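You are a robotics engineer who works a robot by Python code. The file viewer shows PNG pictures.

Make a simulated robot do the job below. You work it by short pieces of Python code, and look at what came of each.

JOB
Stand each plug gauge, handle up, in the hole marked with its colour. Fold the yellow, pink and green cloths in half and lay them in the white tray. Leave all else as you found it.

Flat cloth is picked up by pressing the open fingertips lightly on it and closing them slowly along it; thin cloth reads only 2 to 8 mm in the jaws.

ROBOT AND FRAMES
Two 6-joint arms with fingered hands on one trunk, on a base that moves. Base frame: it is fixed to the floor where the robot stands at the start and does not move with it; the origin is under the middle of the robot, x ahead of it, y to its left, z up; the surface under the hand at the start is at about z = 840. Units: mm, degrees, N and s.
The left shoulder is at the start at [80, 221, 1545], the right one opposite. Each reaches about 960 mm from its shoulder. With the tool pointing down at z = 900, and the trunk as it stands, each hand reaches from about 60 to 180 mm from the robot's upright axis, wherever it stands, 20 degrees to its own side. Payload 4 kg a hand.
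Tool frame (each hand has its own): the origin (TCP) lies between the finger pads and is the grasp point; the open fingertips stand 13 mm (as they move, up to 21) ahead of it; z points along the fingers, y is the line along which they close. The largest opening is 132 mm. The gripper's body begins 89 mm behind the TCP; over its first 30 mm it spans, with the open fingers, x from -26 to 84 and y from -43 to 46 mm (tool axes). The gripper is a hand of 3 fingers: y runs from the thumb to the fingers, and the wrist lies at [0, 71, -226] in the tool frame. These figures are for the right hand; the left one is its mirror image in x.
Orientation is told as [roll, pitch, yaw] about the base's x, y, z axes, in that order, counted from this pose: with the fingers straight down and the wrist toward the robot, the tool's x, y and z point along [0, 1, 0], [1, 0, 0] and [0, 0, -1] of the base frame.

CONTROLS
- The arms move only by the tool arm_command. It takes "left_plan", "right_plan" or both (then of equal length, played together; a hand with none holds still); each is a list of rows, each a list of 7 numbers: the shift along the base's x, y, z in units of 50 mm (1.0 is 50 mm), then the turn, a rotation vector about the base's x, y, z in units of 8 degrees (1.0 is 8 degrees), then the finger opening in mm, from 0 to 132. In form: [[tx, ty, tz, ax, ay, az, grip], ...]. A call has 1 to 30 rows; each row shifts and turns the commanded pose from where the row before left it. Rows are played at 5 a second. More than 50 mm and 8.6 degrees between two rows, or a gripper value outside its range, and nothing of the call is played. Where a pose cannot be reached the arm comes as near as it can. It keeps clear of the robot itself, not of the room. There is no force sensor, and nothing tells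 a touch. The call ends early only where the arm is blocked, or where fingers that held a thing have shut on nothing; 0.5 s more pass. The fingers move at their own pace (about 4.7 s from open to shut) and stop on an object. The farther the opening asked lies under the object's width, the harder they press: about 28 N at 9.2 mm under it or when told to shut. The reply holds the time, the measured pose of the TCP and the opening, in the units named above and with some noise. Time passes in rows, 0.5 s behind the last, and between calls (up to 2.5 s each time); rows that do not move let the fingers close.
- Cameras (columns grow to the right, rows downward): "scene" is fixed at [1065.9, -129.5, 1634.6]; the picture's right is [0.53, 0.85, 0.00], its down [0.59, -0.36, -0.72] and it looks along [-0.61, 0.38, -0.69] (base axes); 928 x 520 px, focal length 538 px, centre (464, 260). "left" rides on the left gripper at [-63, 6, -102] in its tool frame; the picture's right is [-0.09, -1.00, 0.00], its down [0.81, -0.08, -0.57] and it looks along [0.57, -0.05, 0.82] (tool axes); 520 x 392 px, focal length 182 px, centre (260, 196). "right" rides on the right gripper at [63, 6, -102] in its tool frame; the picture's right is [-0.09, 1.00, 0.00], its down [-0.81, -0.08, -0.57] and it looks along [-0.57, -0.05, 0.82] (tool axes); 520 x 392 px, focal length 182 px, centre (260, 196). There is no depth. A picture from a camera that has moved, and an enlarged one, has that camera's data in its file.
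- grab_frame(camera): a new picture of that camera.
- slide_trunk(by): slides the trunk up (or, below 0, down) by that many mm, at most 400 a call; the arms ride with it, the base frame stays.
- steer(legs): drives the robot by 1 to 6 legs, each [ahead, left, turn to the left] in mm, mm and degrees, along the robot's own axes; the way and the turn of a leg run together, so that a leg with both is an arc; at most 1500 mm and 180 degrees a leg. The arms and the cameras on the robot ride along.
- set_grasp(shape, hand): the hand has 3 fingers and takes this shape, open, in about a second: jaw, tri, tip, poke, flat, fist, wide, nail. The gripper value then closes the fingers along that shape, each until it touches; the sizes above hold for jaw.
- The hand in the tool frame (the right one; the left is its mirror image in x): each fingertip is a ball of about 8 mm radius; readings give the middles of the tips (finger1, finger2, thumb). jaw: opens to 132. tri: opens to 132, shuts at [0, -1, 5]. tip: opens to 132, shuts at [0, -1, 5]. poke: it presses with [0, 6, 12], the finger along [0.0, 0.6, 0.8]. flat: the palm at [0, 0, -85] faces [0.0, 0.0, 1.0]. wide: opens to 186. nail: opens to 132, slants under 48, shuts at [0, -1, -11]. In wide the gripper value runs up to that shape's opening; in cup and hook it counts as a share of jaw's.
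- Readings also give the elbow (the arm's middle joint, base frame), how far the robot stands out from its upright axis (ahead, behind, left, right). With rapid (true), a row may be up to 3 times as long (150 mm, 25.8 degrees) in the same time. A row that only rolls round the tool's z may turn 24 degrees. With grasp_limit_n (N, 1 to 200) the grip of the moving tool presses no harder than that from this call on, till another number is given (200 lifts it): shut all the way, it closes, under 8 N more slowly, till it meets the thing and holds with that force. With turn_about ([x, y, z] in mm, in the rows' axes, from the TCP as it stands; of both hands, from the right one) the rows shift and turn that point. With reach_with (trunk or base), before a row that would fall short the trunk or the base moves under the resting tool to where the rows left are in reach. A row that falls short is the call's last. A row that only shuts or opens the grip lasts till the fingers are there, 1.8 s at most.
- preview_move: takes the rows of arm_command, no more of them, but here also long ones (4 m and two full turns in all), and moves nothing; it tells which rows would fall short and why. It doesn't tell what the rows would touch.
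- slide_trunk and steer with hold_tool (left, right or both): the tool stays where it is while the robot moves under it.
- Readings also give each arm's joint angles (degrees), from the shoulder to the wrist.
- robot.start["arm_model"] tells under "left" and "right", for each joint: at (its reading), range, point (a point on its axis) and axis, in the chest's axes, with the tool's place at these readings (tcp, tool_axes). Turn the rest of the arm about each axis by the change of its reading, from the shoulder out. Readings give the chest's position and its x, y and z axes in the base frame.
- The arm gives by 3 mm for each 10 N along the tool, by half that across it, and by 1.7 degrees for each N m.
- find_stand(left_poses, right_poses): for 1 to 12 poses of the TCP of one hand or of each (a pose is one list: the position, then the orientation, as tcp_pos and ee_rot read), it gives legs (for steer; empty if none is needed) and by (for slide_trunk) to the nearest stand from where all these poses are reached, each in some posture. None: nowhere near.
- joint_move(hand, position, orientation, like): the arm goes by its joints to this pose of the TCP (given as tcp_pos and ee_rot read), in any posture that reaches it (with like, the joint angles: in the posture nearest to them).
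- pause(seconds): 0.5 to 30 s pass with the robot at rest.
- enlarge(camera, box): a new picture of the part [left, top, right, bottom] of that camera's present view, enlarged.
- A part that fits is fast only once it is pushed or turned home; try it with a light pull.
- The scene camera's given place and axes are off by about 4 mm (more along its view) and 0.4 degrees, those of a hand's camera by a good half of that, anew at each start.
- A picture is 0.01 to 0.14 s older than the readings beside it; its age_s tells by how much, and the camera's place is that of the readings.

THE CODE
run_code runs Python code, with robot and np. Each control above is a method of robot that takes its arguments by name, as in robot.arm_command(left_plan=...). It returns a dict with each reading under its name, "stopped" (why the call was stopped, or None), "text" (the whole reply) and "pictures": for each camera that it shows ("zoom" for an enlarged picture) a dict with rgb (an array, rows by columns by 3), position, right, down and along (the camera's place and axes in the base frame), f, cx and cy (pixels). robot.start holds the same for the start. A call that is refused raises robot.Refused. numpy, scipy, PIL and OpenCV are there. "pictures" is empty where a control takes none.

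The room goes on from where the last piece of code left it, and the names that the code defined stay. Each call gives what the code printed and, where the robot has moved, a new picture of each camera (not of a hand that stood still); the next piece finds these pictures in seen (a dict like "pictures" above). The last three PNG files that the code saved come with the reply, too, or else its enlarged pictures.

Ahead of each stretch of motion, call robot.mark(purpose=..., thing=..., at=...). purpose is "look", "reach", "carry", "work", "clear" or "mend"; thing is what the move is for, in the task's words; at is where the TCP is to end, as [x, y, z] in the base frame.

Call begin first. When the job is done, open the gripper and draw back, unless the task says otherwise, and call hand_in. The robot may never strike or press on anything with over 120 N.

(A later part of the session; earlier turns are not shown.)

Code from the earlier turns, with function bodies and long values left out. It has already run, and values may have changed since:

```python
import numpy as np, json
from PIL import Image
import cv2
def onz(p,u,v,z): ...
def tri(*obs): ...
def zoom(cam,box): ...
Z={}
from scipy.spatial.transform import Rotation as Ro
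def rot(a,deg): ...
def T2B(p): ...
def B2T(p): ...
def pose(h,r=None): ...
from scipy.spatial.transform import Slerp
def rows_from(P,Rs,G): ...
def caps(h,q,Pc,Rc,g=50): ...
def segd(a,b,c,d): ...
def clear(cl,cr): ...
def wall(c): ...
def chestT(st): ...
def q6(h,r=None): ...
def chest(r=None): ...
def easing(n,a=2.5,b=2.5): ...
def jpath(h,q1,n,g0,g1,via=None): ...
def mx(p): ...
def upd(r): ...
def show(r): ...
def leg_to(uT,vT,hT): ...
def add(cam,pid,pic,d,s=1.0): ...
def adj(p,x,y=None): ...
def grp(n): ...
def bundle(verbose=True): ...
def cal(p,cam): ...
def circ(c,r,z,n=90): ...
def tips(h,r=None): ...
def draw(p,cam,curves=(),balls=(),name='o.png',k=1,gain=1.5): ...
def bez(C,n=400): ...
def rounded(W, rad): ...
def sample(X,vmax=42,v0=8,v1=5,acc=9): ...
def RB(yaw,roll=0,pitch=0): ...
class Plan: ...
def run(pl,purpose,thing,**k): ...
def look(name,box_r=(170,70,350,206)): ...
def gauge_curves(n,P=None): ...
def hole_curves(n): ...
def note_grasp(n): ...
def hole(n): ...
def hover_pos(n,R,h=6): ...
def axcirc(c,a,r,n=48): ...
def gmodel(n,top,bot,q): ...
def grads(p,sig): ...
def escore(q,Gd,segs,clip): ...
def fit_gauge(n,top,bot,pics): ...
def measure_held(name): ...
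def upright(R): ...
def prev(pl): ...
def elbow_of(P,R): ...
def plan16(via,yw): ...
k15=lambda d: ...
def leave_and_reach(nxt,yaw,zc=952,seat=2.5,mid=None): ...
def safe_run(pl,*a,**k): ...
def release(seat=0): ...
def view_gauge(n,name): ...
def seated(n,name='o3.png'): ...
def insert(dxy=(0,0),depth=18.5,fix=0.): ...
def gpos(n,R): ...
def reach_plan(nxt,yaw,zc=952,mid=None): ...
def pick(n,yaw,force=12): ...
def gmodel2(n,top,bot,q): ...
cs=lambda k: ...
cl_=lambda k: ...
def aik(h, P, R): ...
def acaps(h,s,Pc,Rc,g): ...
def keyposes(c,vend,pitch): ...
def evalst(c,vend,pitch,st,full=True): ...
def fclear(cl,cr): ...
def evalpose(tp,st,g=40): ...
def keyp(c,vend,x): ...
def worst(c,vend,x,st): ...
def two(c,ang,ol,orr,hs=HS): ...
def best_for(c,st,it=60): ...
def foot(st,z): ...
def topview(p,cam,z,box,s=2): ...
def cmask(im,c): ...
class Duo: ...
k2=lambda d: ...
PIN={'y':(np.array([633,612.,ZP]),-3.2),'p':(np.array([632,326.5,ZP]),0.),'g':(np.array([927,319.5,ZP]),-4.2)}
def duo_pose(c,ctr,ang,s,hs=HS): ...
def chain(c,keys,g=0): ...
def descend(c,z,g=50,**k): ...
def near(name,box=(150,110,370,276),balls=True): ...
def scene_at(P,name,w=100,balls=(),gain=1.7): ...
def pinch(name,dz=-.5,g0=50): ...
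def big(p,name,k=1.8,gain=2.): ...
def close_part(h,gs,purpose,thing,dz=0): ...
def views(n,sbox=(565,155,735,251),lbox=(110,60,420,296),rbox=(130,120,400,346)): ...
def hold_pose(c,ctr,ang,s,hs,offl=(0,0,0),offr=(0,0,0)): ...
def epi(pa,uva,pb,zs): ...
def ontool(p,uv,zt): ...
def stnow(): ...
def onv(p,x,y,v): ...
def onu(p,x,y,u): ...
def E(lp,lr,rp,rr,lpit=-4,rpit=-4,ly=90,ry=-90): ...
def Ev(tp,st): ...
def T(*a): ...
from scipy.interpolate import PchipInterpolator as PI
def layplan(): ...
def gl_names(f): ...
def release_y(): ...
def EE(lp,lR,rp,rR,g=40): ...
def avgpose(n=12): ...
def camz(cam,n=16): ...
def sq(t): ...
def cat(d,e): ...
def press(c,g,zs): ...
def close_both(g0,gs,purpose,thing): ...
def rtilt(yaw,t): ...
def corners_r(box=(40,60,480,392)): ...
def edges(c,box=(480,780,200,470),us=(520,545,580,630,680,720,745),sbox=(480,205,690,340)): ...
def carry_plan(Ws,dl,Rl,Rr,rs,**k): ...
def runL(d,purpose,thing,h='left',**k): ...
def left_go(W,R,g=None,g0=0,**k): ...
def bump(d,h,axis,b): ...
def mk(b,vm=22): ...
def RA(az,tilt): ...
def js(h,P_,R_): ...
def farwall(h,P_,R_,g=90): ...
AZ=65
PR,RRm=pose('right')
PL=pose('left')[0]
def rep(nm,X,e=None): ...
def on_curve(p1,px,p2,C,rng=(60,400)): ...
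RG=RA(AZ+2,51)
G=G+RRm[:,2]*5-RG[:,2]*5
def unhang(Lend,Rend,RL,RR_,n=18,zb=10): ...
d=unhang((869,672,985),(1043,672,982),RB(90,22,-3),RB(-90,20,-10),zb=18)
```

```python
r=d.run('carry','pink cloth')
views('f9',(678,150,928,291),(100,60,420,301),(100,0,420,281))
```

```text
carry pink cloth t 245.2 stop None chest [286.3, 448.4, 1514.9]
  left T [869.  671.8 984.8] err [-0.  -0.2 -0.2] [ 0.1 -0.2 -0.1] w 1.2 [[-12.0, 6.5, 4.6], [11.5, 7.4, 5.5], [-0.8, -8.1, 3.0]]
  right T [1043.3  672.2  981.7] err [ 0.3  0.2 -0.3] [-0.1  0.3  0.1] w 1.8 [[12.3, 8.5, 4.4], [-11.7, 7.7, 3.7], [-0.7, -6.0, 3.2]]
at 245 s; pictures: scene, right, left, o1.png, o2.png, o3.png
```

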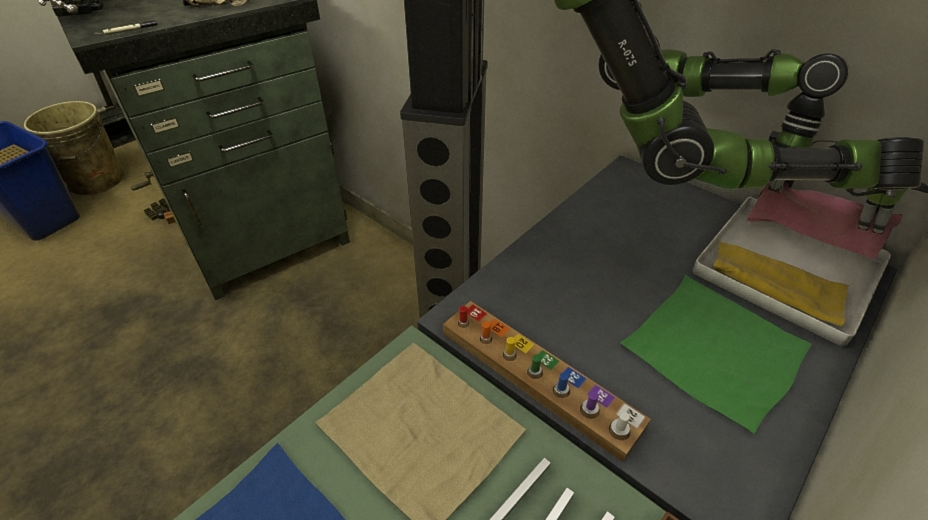

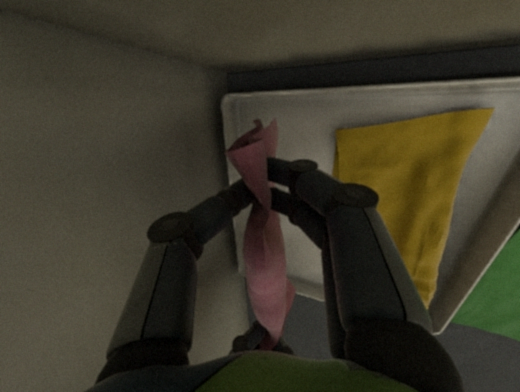

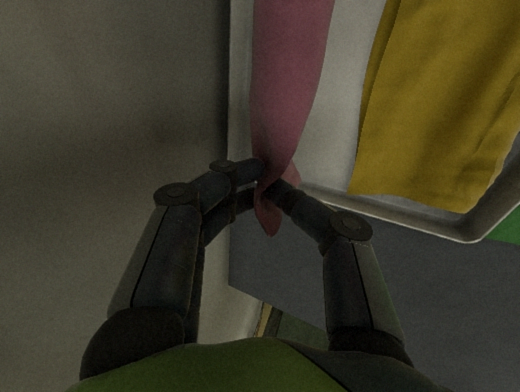

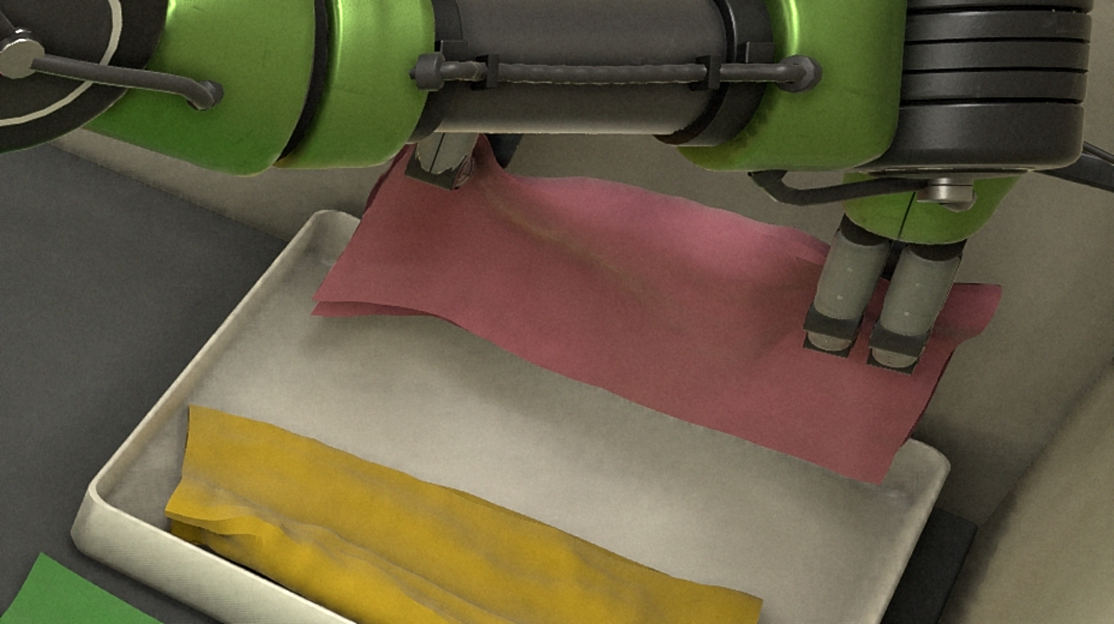

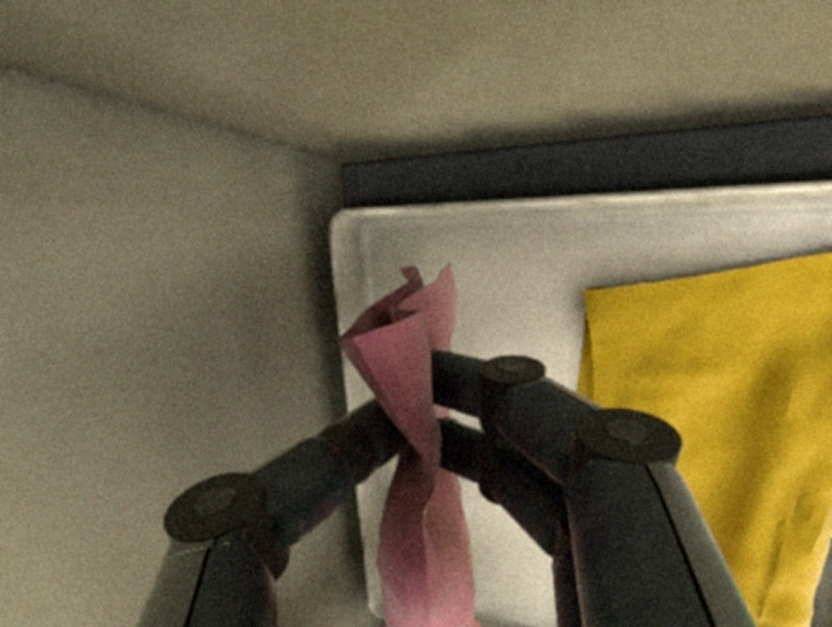

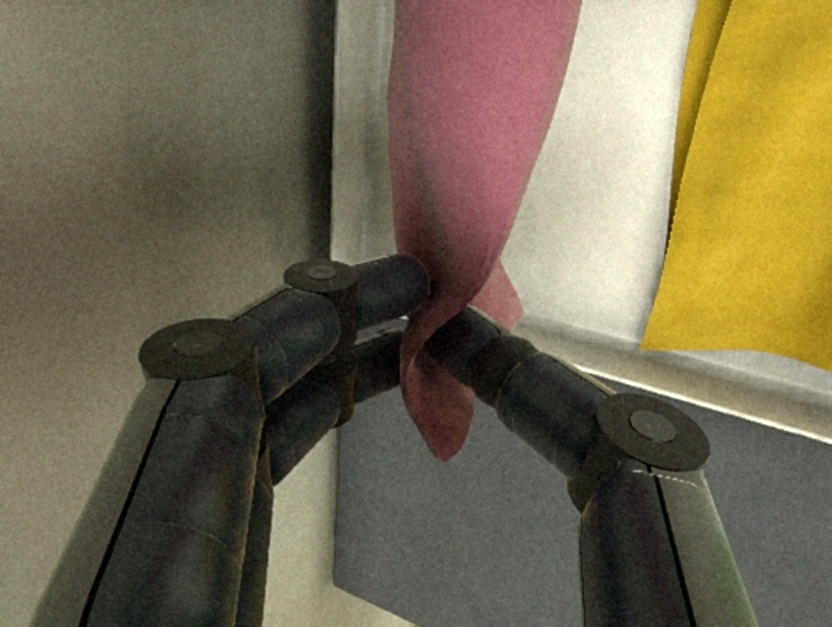

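```python
s_=cal(Z['f9s'],'scene');r_=cal(Z['f9r'],'right');l_=cal(Z['f9l'],'left')
for nm,a,b,c_ in [('far inner',(880,485),(451,264),r_),('near inner',(313,299),(523,312),l_),('near outer',(311,315),(523,312),l_),('far crest',(1001,287),(425,312),r_),('far crest2',(1001,287),(340,341),r_)]:
    X,e=tri((s_,a[0]/1.2,a[1]/1.2),(c_,b[0]/1.6,b[1]/1.6));print(nm,B2T(X).round(1),e)
for px in [(430,315),(520,355),(600,385),(700,424),(800,460)]: print(px,[onv(s_,px[0]/1.2,px[1]/1.2,v).round() for v in (670,685,700)])
print('yellow edge',[B2T(onz(s_,x/1.2,y/1.2,849)).round() for x,y in [(190,406),(300,440),(450,488),(600,541),(762,598)]])
print('yellow fold',[B2T(onz(s_,x/1.2,y/1.2,862)).round() for x,y in [(166,513),(260,520),(350,560),(450,600)]])
```

```text
far inner [1081.5  689.   891.6] [array([-0.7, -0.4]), array([ 0.1, -0.5])]
near inner [839.6 655.7 890.6] [array([-0.1, -0.1]), array([ 0.1, -0.1])]
near outer [839.3 655.7 883.2] [array([-3.4, -3.9]), array([ 1.9, -3.7])]
far crest [1076.8  657.4 1019. ] [array([7.3, 5.4]), array([-3.7, 14.6])]
far crest2 [1073.7  678.6 1009.1] [array([-1.6, -1.9]), array([ 1.3, -3.3])]
(430, 315) [array([888., 670., 898.]), array([887., 685., 888.]), array([886., 700., 878.])]
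(520, 355) [array([931., 670., 896.]), array([930., 685., 886.]), array([929., 700., 876.])]
(600, 385) [array([966., 670., 897.]), array([966., 685., 887.]), array([965., 700., 877.])]
(700, 424) [array([1009.,  670.,  898.]), array([1009.,  685.,  888.]), array([1010.,  700.,  878.])]
(800, 460) [array([1050.,  670.,  901.]), array([1051.,  685.,  891.]), array([1051.,  700.,  881.])]
yellow edge [array([817., 593., 849.]), array([868., 604., 849.]), array([934., 617., 849.]), array([999., 626., 849.]), array([1066.,  635.,  849.])]
yellow fold [array([842., 496., 862.]), array([876., 520., 862.]), array([917., 521., 862.]), array([960., 525., 862.])]
at 245 s; pictures: none, as the robot has not moved
```

```python
def lay(keys,ul,ur,pl_,pr_,ts,g=0,dzr=0,rr_=1.):
    d=Duo(g,g);La,Ra=B2T(d.pl['left'].P[0]),B2T(d.pl['right'].P[0])
    K=len(keys);f=PI(range(K),np.array(keys,float))
    for t in ts:
        v,z,ro=f(t);k=min(1,t/1.5)
        d.add('left',T(La[0]+(ul-La[0])*k,v+(La[1]-keys[0][0])*(1-k),z+(La[2]-keys[0][1])*(1-k)),RB(90,ro,pl_),g)
        d.add('right',T(Ra[0]+(ur-Ra[0])*k,v+(Ra[1]-keys[0][0])*(1-k),z+dzr*k+(Ra[2]-keys[0][1])*(1-k)),RB(-90,(ro-2)*(1+(rr_-1)*k),pr_),g)
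    return d
keys=[(672,984,22),(683,957,32),(682,935,38),(660,920,40),(635,902,40),(615,890,40),(604,885,40)]
d=lay(keys,866,1041,-3,-10,[.25,.6,1,1.5,2,2.6,3.2,3.8,4.4,5,5.6,6],rr_=.92)
print(d.check(),d.prev())
r=d.run('carry','pink cloth')
views('g0',(678,170,928,311),(60,0,460,301),(60,0,460,301))
```

```text
{'n': 12, 'steps': [array([19.1,  3.7]), array([19.1,  3.1])], 'lj6': (35, 0), 'arms': (28, 1)} ['every row is in reach']
carry pink cloth t 248.1 stop None chest [286.6, 447.4, 1514.9]
  left T [866.6 603.5 884.5] err [ 0.6 -0.5 -0.5] [-0.2  0.2 -0. ] w 1.4 [[-12.0, 6.5, 4.6], [11.5, 7.4, 5.5], [-0.8, -8.1, 3.0]]
  right T [1041.1  603.7  885. ] err [ 0.1 -0.3 -0. ] [ 0.1 -0.2 -0.4] w 1.8 [[12.3, 8.5, 4.4], [-11.7, 7.7, 3.7], [-0.7, -6.0, 3.2]]
at 248 s; pictures: scene, right, left, o1.png, o2.png, o3.png
```

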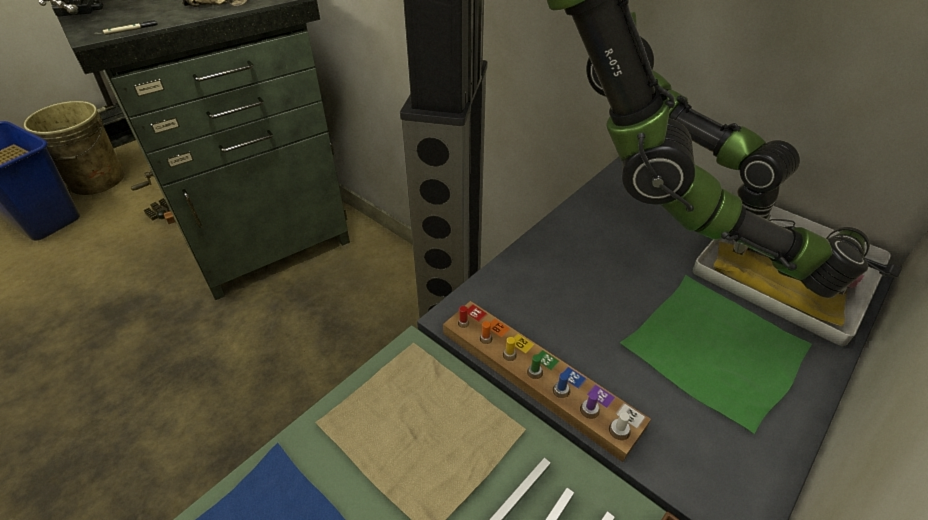

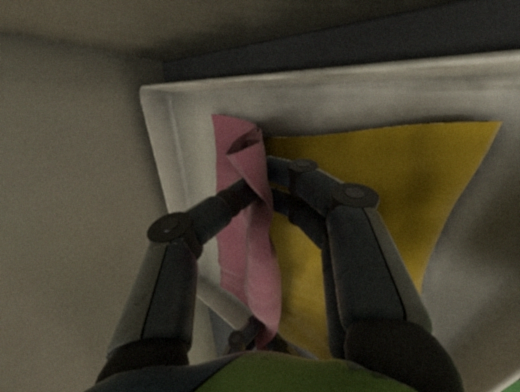

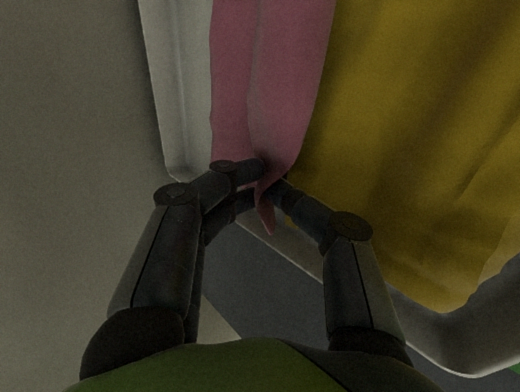

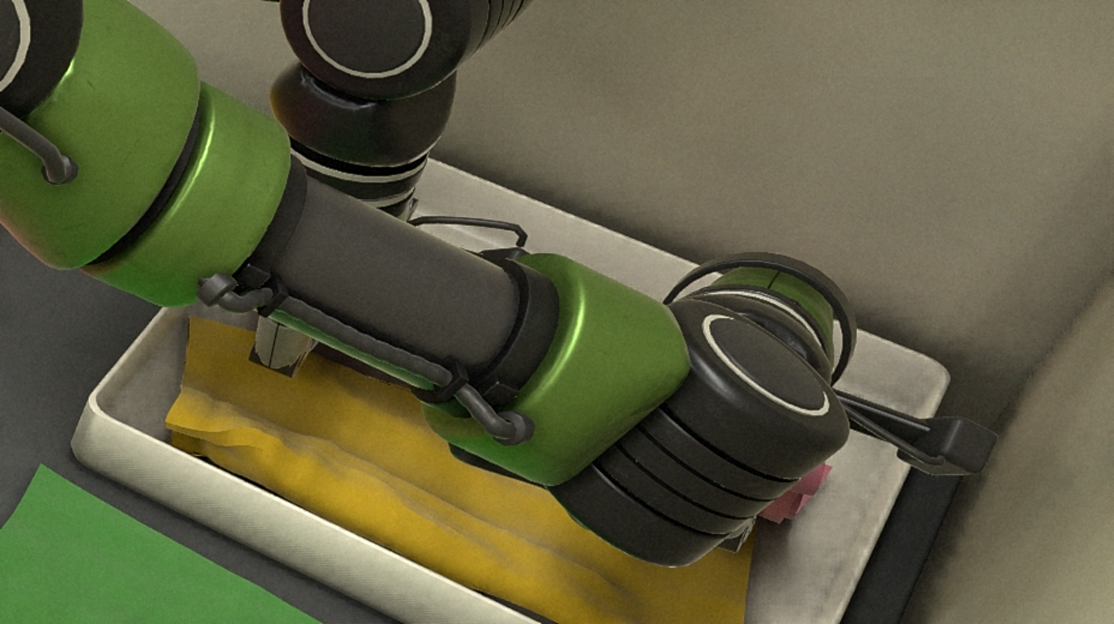

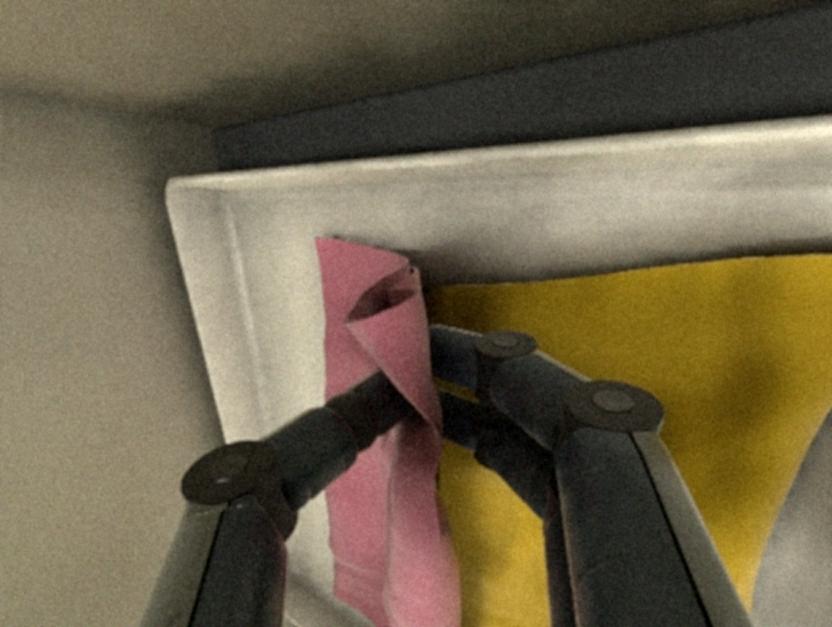

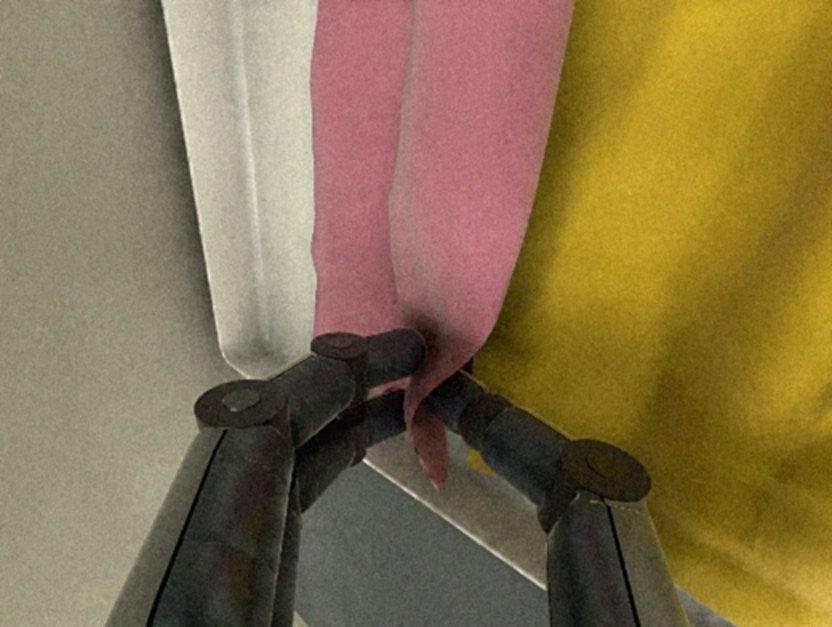

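```python
def release(seq,pl_=-3,pr_=-10,rr_=.92,g0=0):
    d=Duo(g0,g0);La,Ra=B2T(d.pl['left'].P[0]),B2T(d.pl['right'].P[0])
    for du,dv,dz,ro,g in seq:
        d.add('left',T2B(La+[du,dv,dz]),RB(90,ro,pl_),g);d.add('right',T2B(Ra+[du,dv,dz]),RB(-90,(ro-2)*rr_,pr_),g)
    return d
seq=[(0,0,0,40,7),(0,0,0,40,13),(0,0,0,39.5,19),(0,-1,0,38.5,25),(0,-2,.5,37,31),(0,-3,1,35,37),(0,-5,1.5,33,43),(0,-7,2,31,49),(0,-9,3,29,55),(0,-11,4,27,61),(0,-13,5,25,67),(0,-14,8,23,70),(0,-16,15,21,70),(0,-18,28,19,70),(-1,-21,45,17,70),(-3,-27,62,15,68),(-5,-34,73,14,65),(-6,-38,77,13,63)]
d=release(seq);print(d.check());r=d.run('clear','pink cloth')
views('g1',(678,170,928,311),(60,0,460,301),(60,0,460,301))
```

```text
{'n': 18, 'steps': [array([18.1,  2. ]), array([18.1,  1.8])], 'arms': (27, 18)}
clear pink cloth t 252.6 stop None chest [286.3, 447.7, 1514.9]
  left T [860.8 565.2 961.8] err [ 0.2 -0.3  0.3] [0.3 0.1 0.2] w 62.8 [[-11.8, 39.5, 5.0], [12.1, 39.6, 5.3], [-0.2, -40.0, 5.0]]
  right T [1035.2  565.7  961.6] err [ 0.1  0.1 -0.4] [0.  0.4 0.1] w 62.6 [[12.2, 39.6, 4.0], [-11.6, 39.3, 4.8], [0.1, -40.0, 3.4]]
at 253 s; pictures: scene, right, left, o1.png, o2.png, o3.png
```

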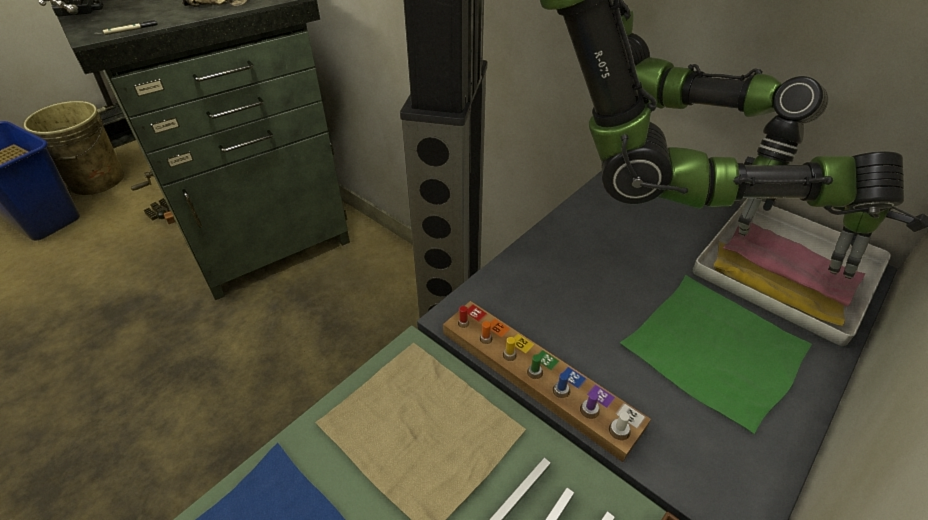

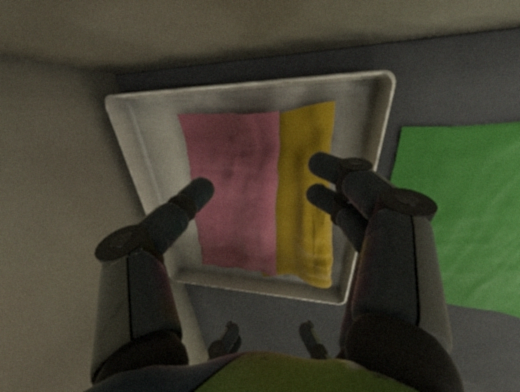

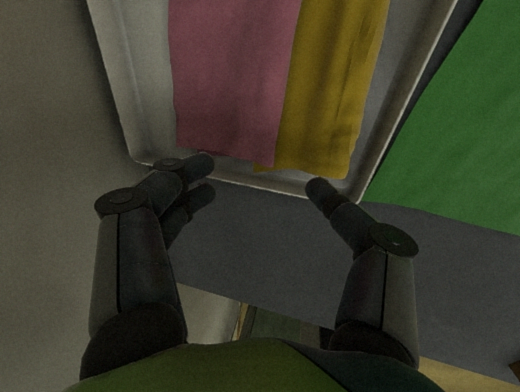

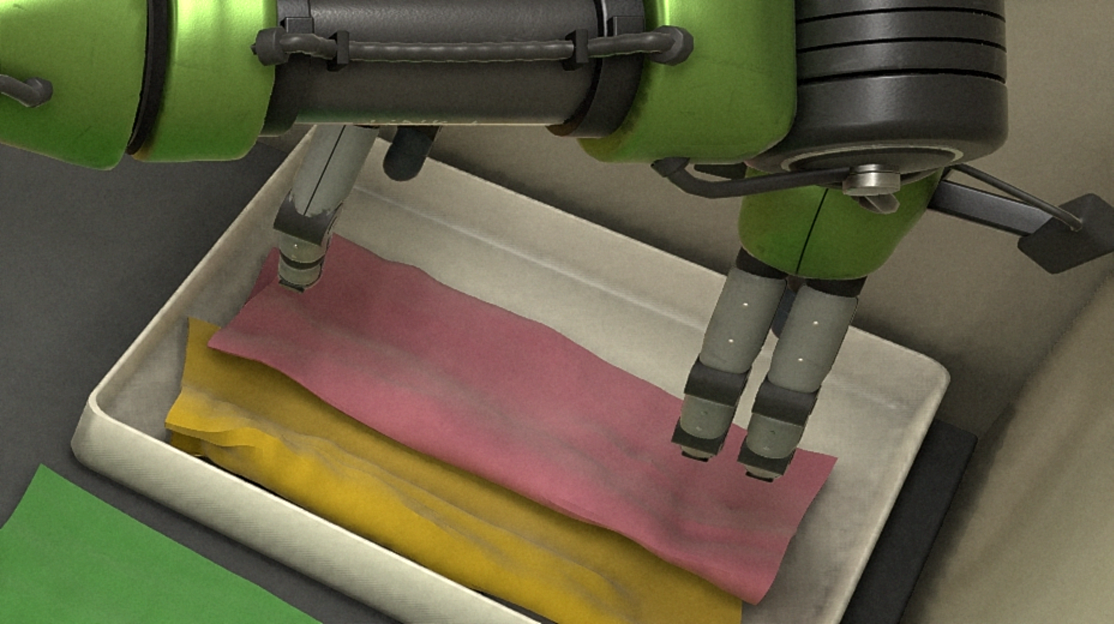

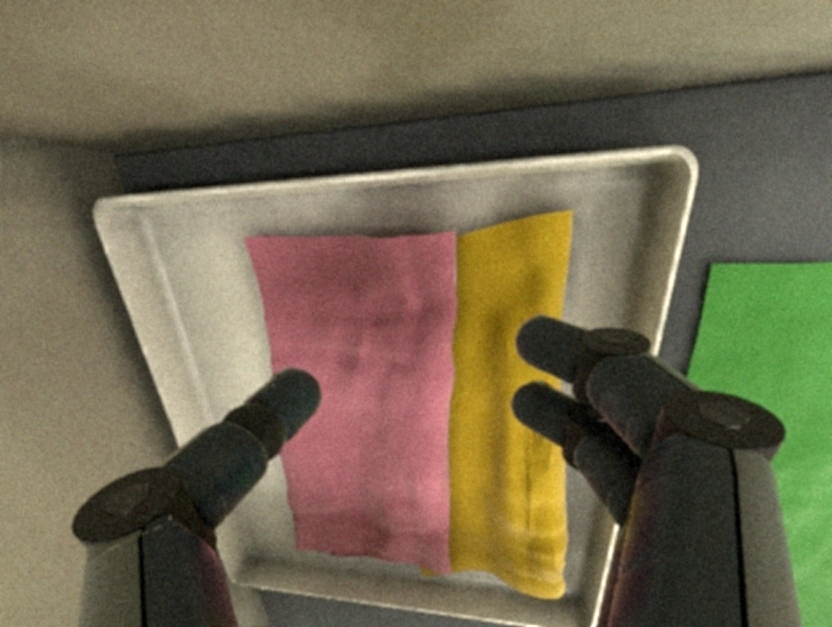

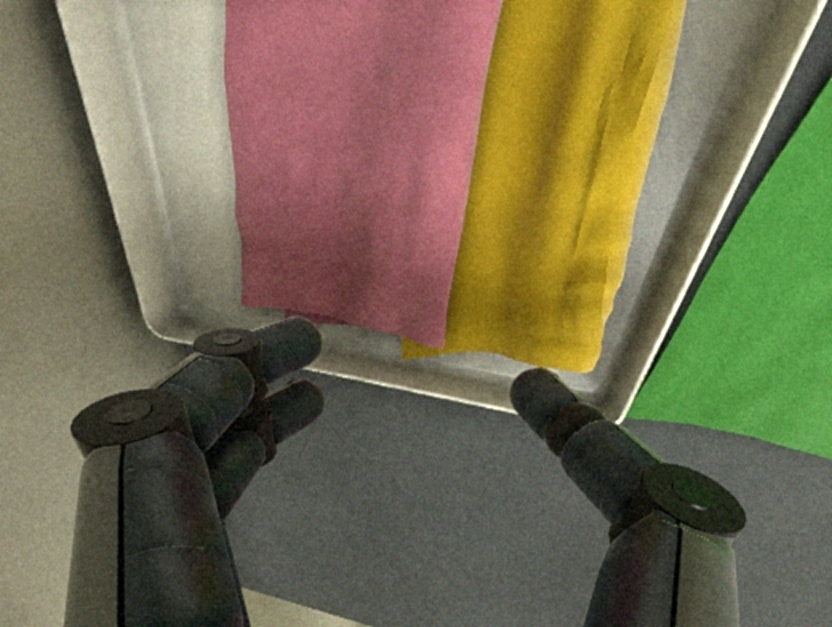

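```python
z=zoom('left',[160,110,300,215]);big(z,'o1.png',k=1.8,gain=3);Z['g1lz']=z
z=zoom('scene',[705,205,795,255]);big(z,'o2.png',k=1.2,gain=2.4);Z['g1sz']=z
def grid(p_,cam,zz,box=(790,1120,450,770),s=1.4,gain=2.2):
    im,U,V=topview(p_,cam,zz,box,s);im=np.clip(im*gain,0,255).astype(np.uint8).copy()
    for u in range(800,box[1],50):
        y=int((box[1]-u)*s);cv2.line(im,(0,y),(10,y),(0,0,255),1);cv2.putText(im,str(u),(12,y+4),0,.35,(0,0,255),1)
    for v in range(int(np.ceil(box[2]/50))*50,box[3],50):
        x=int((box[3]-v)*s);cv2.line(im,(x,0),(x,10),(0,0,255),1);cv2.putText(im,str(v),(x-10,22),0,.35,(0,0,255),1)
    return im
Image.fromarray(np.hstack([grid(Z['g1s'],'scene',852),grid(Z['g1r'],'right',852),grid(Z['g1l'],'left',852)])).save('o3.png')
l_=cal(Z['g1l'],'left');print(B2T(onz(l_,243/1.6,305/1.6,850)).round(1),B2T(onz(l_,287/1.6,320/1.6,848)).round(1),B2T(onz(l_,443/1.6,349/1.6,862)).round(1))
```

```text
[833.8 706.1 850. ] [828.4 676.4 848. ] [834.8 570.2 862. ]
at 253 s; pictures: o1.png, o2.png, o3.png
```

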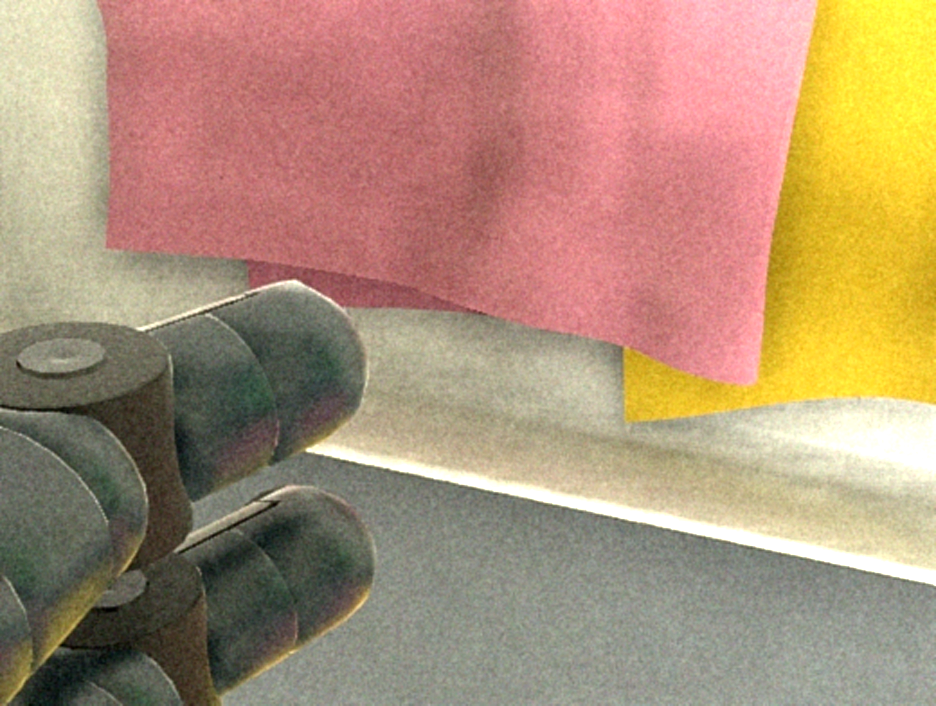

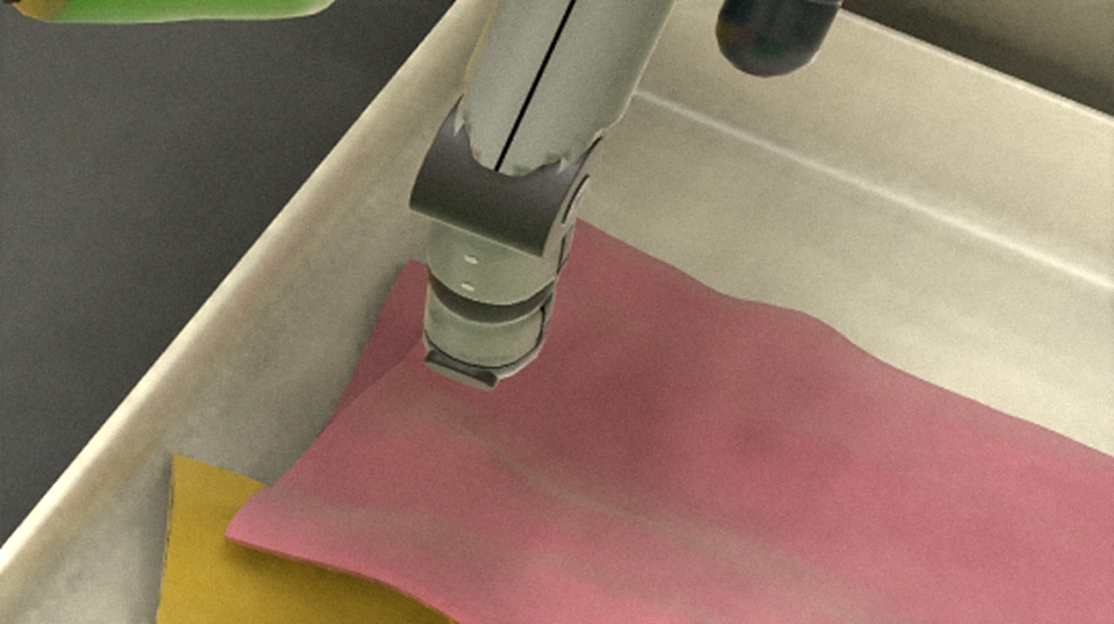

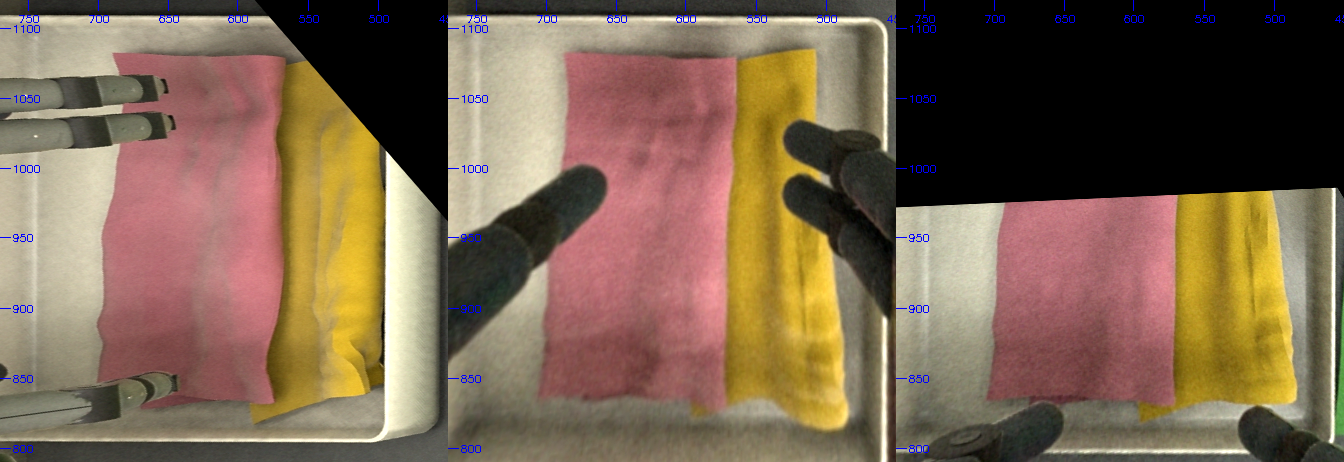

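```python
s_=cal(Z['g1sz'],'scene');l_=cal(Z['g1lz'],'left')
for nm,a,b in [('fold corner',(228,536),(756,384)),('yellow corner',(173,456),(625,422)),('overlap',(335,415),(490,315))]:
    X,e=tri((s_,a[0]/1.2,a[1]/1.2),(l_,b[0]/1.8,b[1]/1.8));print(nm,B2T(X).round(1),e)
print('bottom corner',B2T(onz(s_,410/1.2,262/1.2,847.5)).round(1))
z=zoom('scene',[720,232,870,316]);big(z,'o1.png',k=1.4,gain=2.2);Z['g1sz2']=z
# fold line seen from scene and from left/right cameras -> height
s2=cal(Z['g1s'],'scene');r2=cal(Z['g1r'],'right')
Es=np.array([(208,346),(260,360),(300,382),(350,418),(420,451),(500,484),(600,522),(660,553),(720,585),(755,602)])/1.2
for px in [(452,560),(450,500),(450,440),(453,380),(456,320),(456,260)]:
    X,e=on_curve(r2,np.array(px)/1.6,s2,Es);print(px,B2T(X).round(1),e)
```

```text
fold corner [833.2 570.8 855.3] [array([-1.3, -1.4]), array([ 0.4, -1.1])]
yellow corner [815.8 597.  846. ] [array([-0.7, -0.9]), array([ 0.3, -0.6])]
overlap [833.2 626.2 846.4] [array([-0.8, -1. ]), array([ 0.3, -0.7])]
bottom corner [827.4 675.3 847.5]
(452, 560) [852.5 569.6 859.7] 0.2
(450, 500) [901.9 571.2 850.3] 0.5
(450, 440) [952.9 570.1 851.1] 0.3
(453, 380) [998.4 566.7 857.4] 0.8
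(456, 320) [1034.7  564.3  858.5] 0.5
(456, 260) [1065.6  564.1  855.8] 0.4
at 253 s; pictures: o1.png
```

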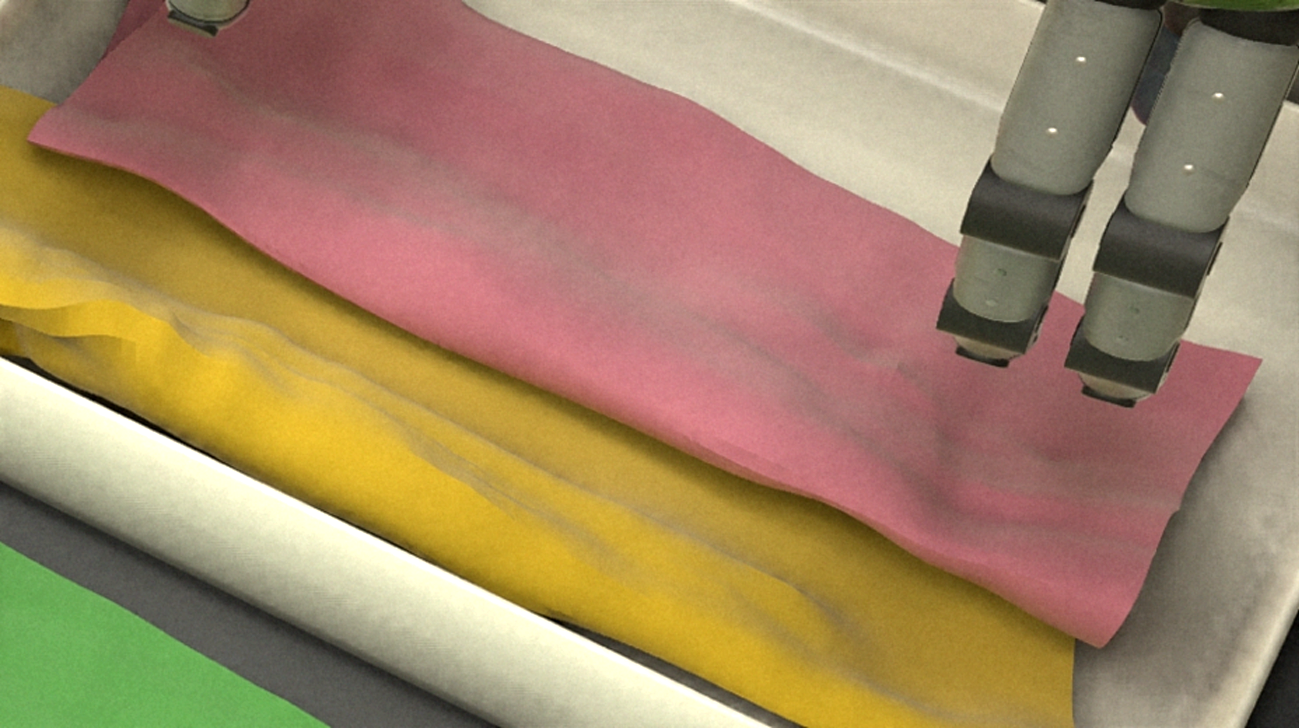

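```python
Z['green0']=zoom('scene',[590,270,840,440]);box=(770,1090,160,480)
im,U,V=topview(Z['green0'],'scene',844,box,2);m=cmask(im,'g')
for u in (815,837,860,900,940,980,1017,1035):
    vs=V[m[int((1090-u)*2)]];print(u,vs.min(),vs.max(),(vs.min()+vs.max())/2)
for v in (290,310,326,345): us=U[m[:,int((480-v)*2)]];print('v',v,us.min(),us.max())
o=np.clip(im*2.,0,255).astype(np.uint8).copy()
tp=duo_pose('g',*PIN['g'],0)
for h in tp:
    for t in ([12,38,5],[-12,38,5],[0,-39,4]):
        q_=B2T(tp[h][0]+tp[h][1]@np.array(t));cv2.circle(o,(int((480-q_[1])*2),int((1090-q_[0])*2)),16,(255,0,0),1)
    print(h,B2T(tp[h][0]).round(1))
Image.fromarray(o).save('o1.png')
```

```text
815 204.5 452.5 328.5
837 202.5 450.0 326.25
860 199.5 448.0 323.75
900 192.5 445.0 318.75
940 187.5 442.0 314.75
980 188.5 439.0 313.75
1017 189.0 435.5 312.25
1035 188.5 435.5 312.0
v 290 802.5 1055.5
v 310 803.5 1057.5
v 326 804.5 1058.5
v 345 806.0 1057.5
left [837.2 326.1 855. ]
right [1016.8  312.9  855. ]
at 253 s; pictures: o1.png
```

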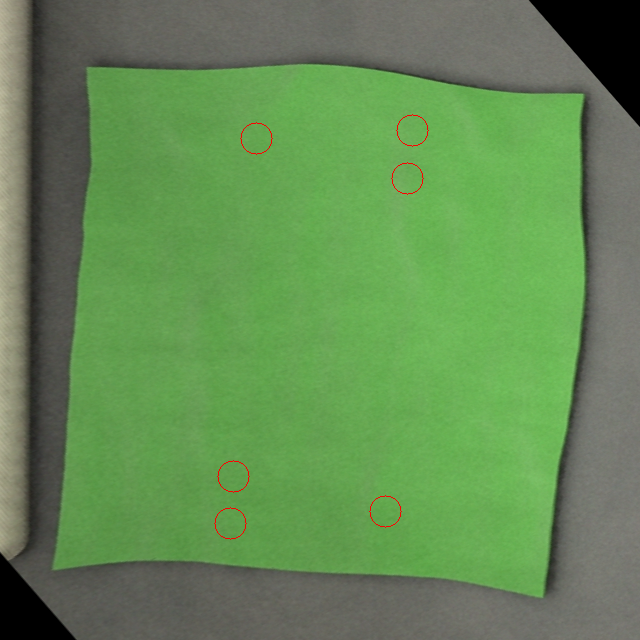

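```python
RLg=rtilt(90-4.2,-.1);RRg=rtilt(-90-4.2,-.35)
d=Duo(62,62)
d.go({'left':[T(842,365,945),T(838.5,329,860)],'right':[T(1021,350,945),T(1019,312.5,868)]},{'left':RLg,'right':RRg},g=60,rad=60,rs=(0,.8),vmax=40,v0=8,v1=4,acc=8)
for z in (856.5,854.3,852.9):
    d.add('left',T(838.5,329,z),RLg,60);d.add('right',d.pl['right'].P[-1],RRg,60)
print(d.check());print([tuple(int(x) for x in B2T(p).round()) for p in d.pl['left'].P])
r=d.run('reach','green cloth')
```

```text
{'n': 15, 'steps': [array([37.7,  2.4]), array([38.9,  2.5])], 'arms': (28, 0)}
[(861, 565, 962), (860, 558, 961), (859, 543, 960), (857, 520, 958), (854, 490, 956), (850, 453, 952), (847, 416, 949), (843, 380, 937), (841, 355, 914), (840, 342, 891), (839, 335, 874), (839, 330, 863), (838, 329, 860), (838, 329, 856), (838, 329, 854), (838, 329, 853)]
reach green cloth t 255.9 stop None chest [285.7, 446.3, 1515.0]
  left T [838.4 328.2 855. ] err [-0.1 -0.8  2.1] [0.1 0.1 0. ] w 60.7 [[-12.0, 38.2, 4.6], [11.4, 39.1, 5.1], [0.2, -38.5, 4.2]]
  right T [1018.   311.8  868.4] err [-1.  -0.7  0.4] [-0.2 -0.2  0.1] w 61.0 [[11.7, 37.6, 5.5], [-11.6, 39.3, 4.8], [0.1, -40.0, 3.4]]
at 256 s; pictures: scene, right, left
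```

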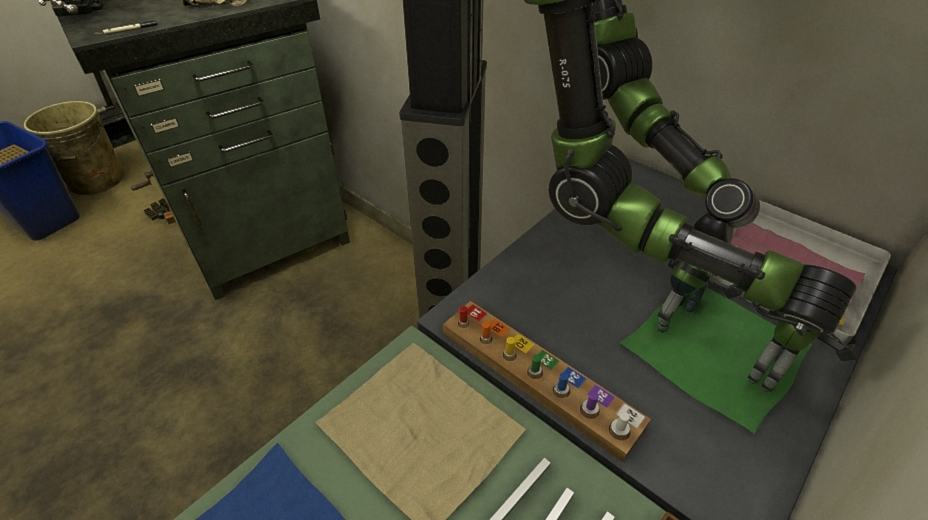

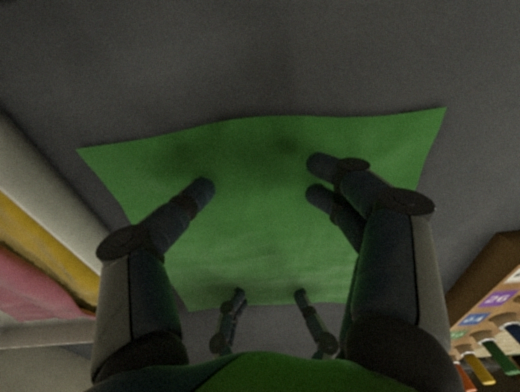

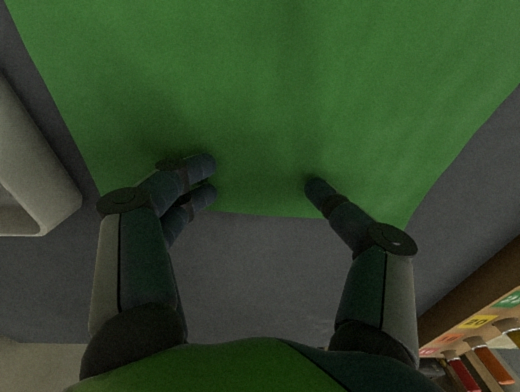

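```python
def close_one(h,g0,gs,purpose,thing,dP=None,**k):
    d=Duo(g0,g0)
    for i,g in enumerate(gs):
        for hh in('left','right'): d.add(hh,d.pl[hh].P[0]+(T(*dP[i]) if dP is not None and hh==h else 0),d.pl[hh].R[0],g)
    return runL(d,purpose,thing,h=h,**k)
r=close_one('left',60,[56,52,48,44,40,36,32,28],'reach','green cloth',grasp_limit_n=200)
GB=dict(box=(770,1090,160,480),us=(815,838,860,900,940,980,1017,1035),sbox=(590,270,840,440))
edges('g',**GB)
views('h1',(600,270,830,440),(60,40,460,301),(40,60,480,392))
```

```text
reach green cloth t 259.2 stop None chest [285.8, 445.9, 1514.9] 
  left [838.7 328.  855.1] err [ 0.3 -0.2  0.1] w 27.4 [[-11.8, 21.5, 6.1], [12.3, 20.6, 5.7], [0.5, -24.1, 4.6]]
scene 815 224.4 456.9 | 838 218.8 454.4 | 860 213.1 433.1 | 900 203.1 433.8 | 940 195.0 480.0 | 980 195.0 432.5 | 1017 191.9 423.8 | 1035 205.6 417.5 | 
left 815 223.8 335.6 | 838 219.4 433.1 | 860 214.4 433.1 | 900 203.1 433.1 | 940 | 980 | 1017 | 1035 | 
right 815 213.8 471.9 | 838 213.8 465.6 | 860 215.0 458.8 | 900 218.1 445.6 | 940 242.5 429.4 | 980 241.2 383.8 | 1017 190.6 433.8 | 1035 200.0 436.2 |
at 259 s; pictures: scene, left, o1.png, o2.png, o3.png
```

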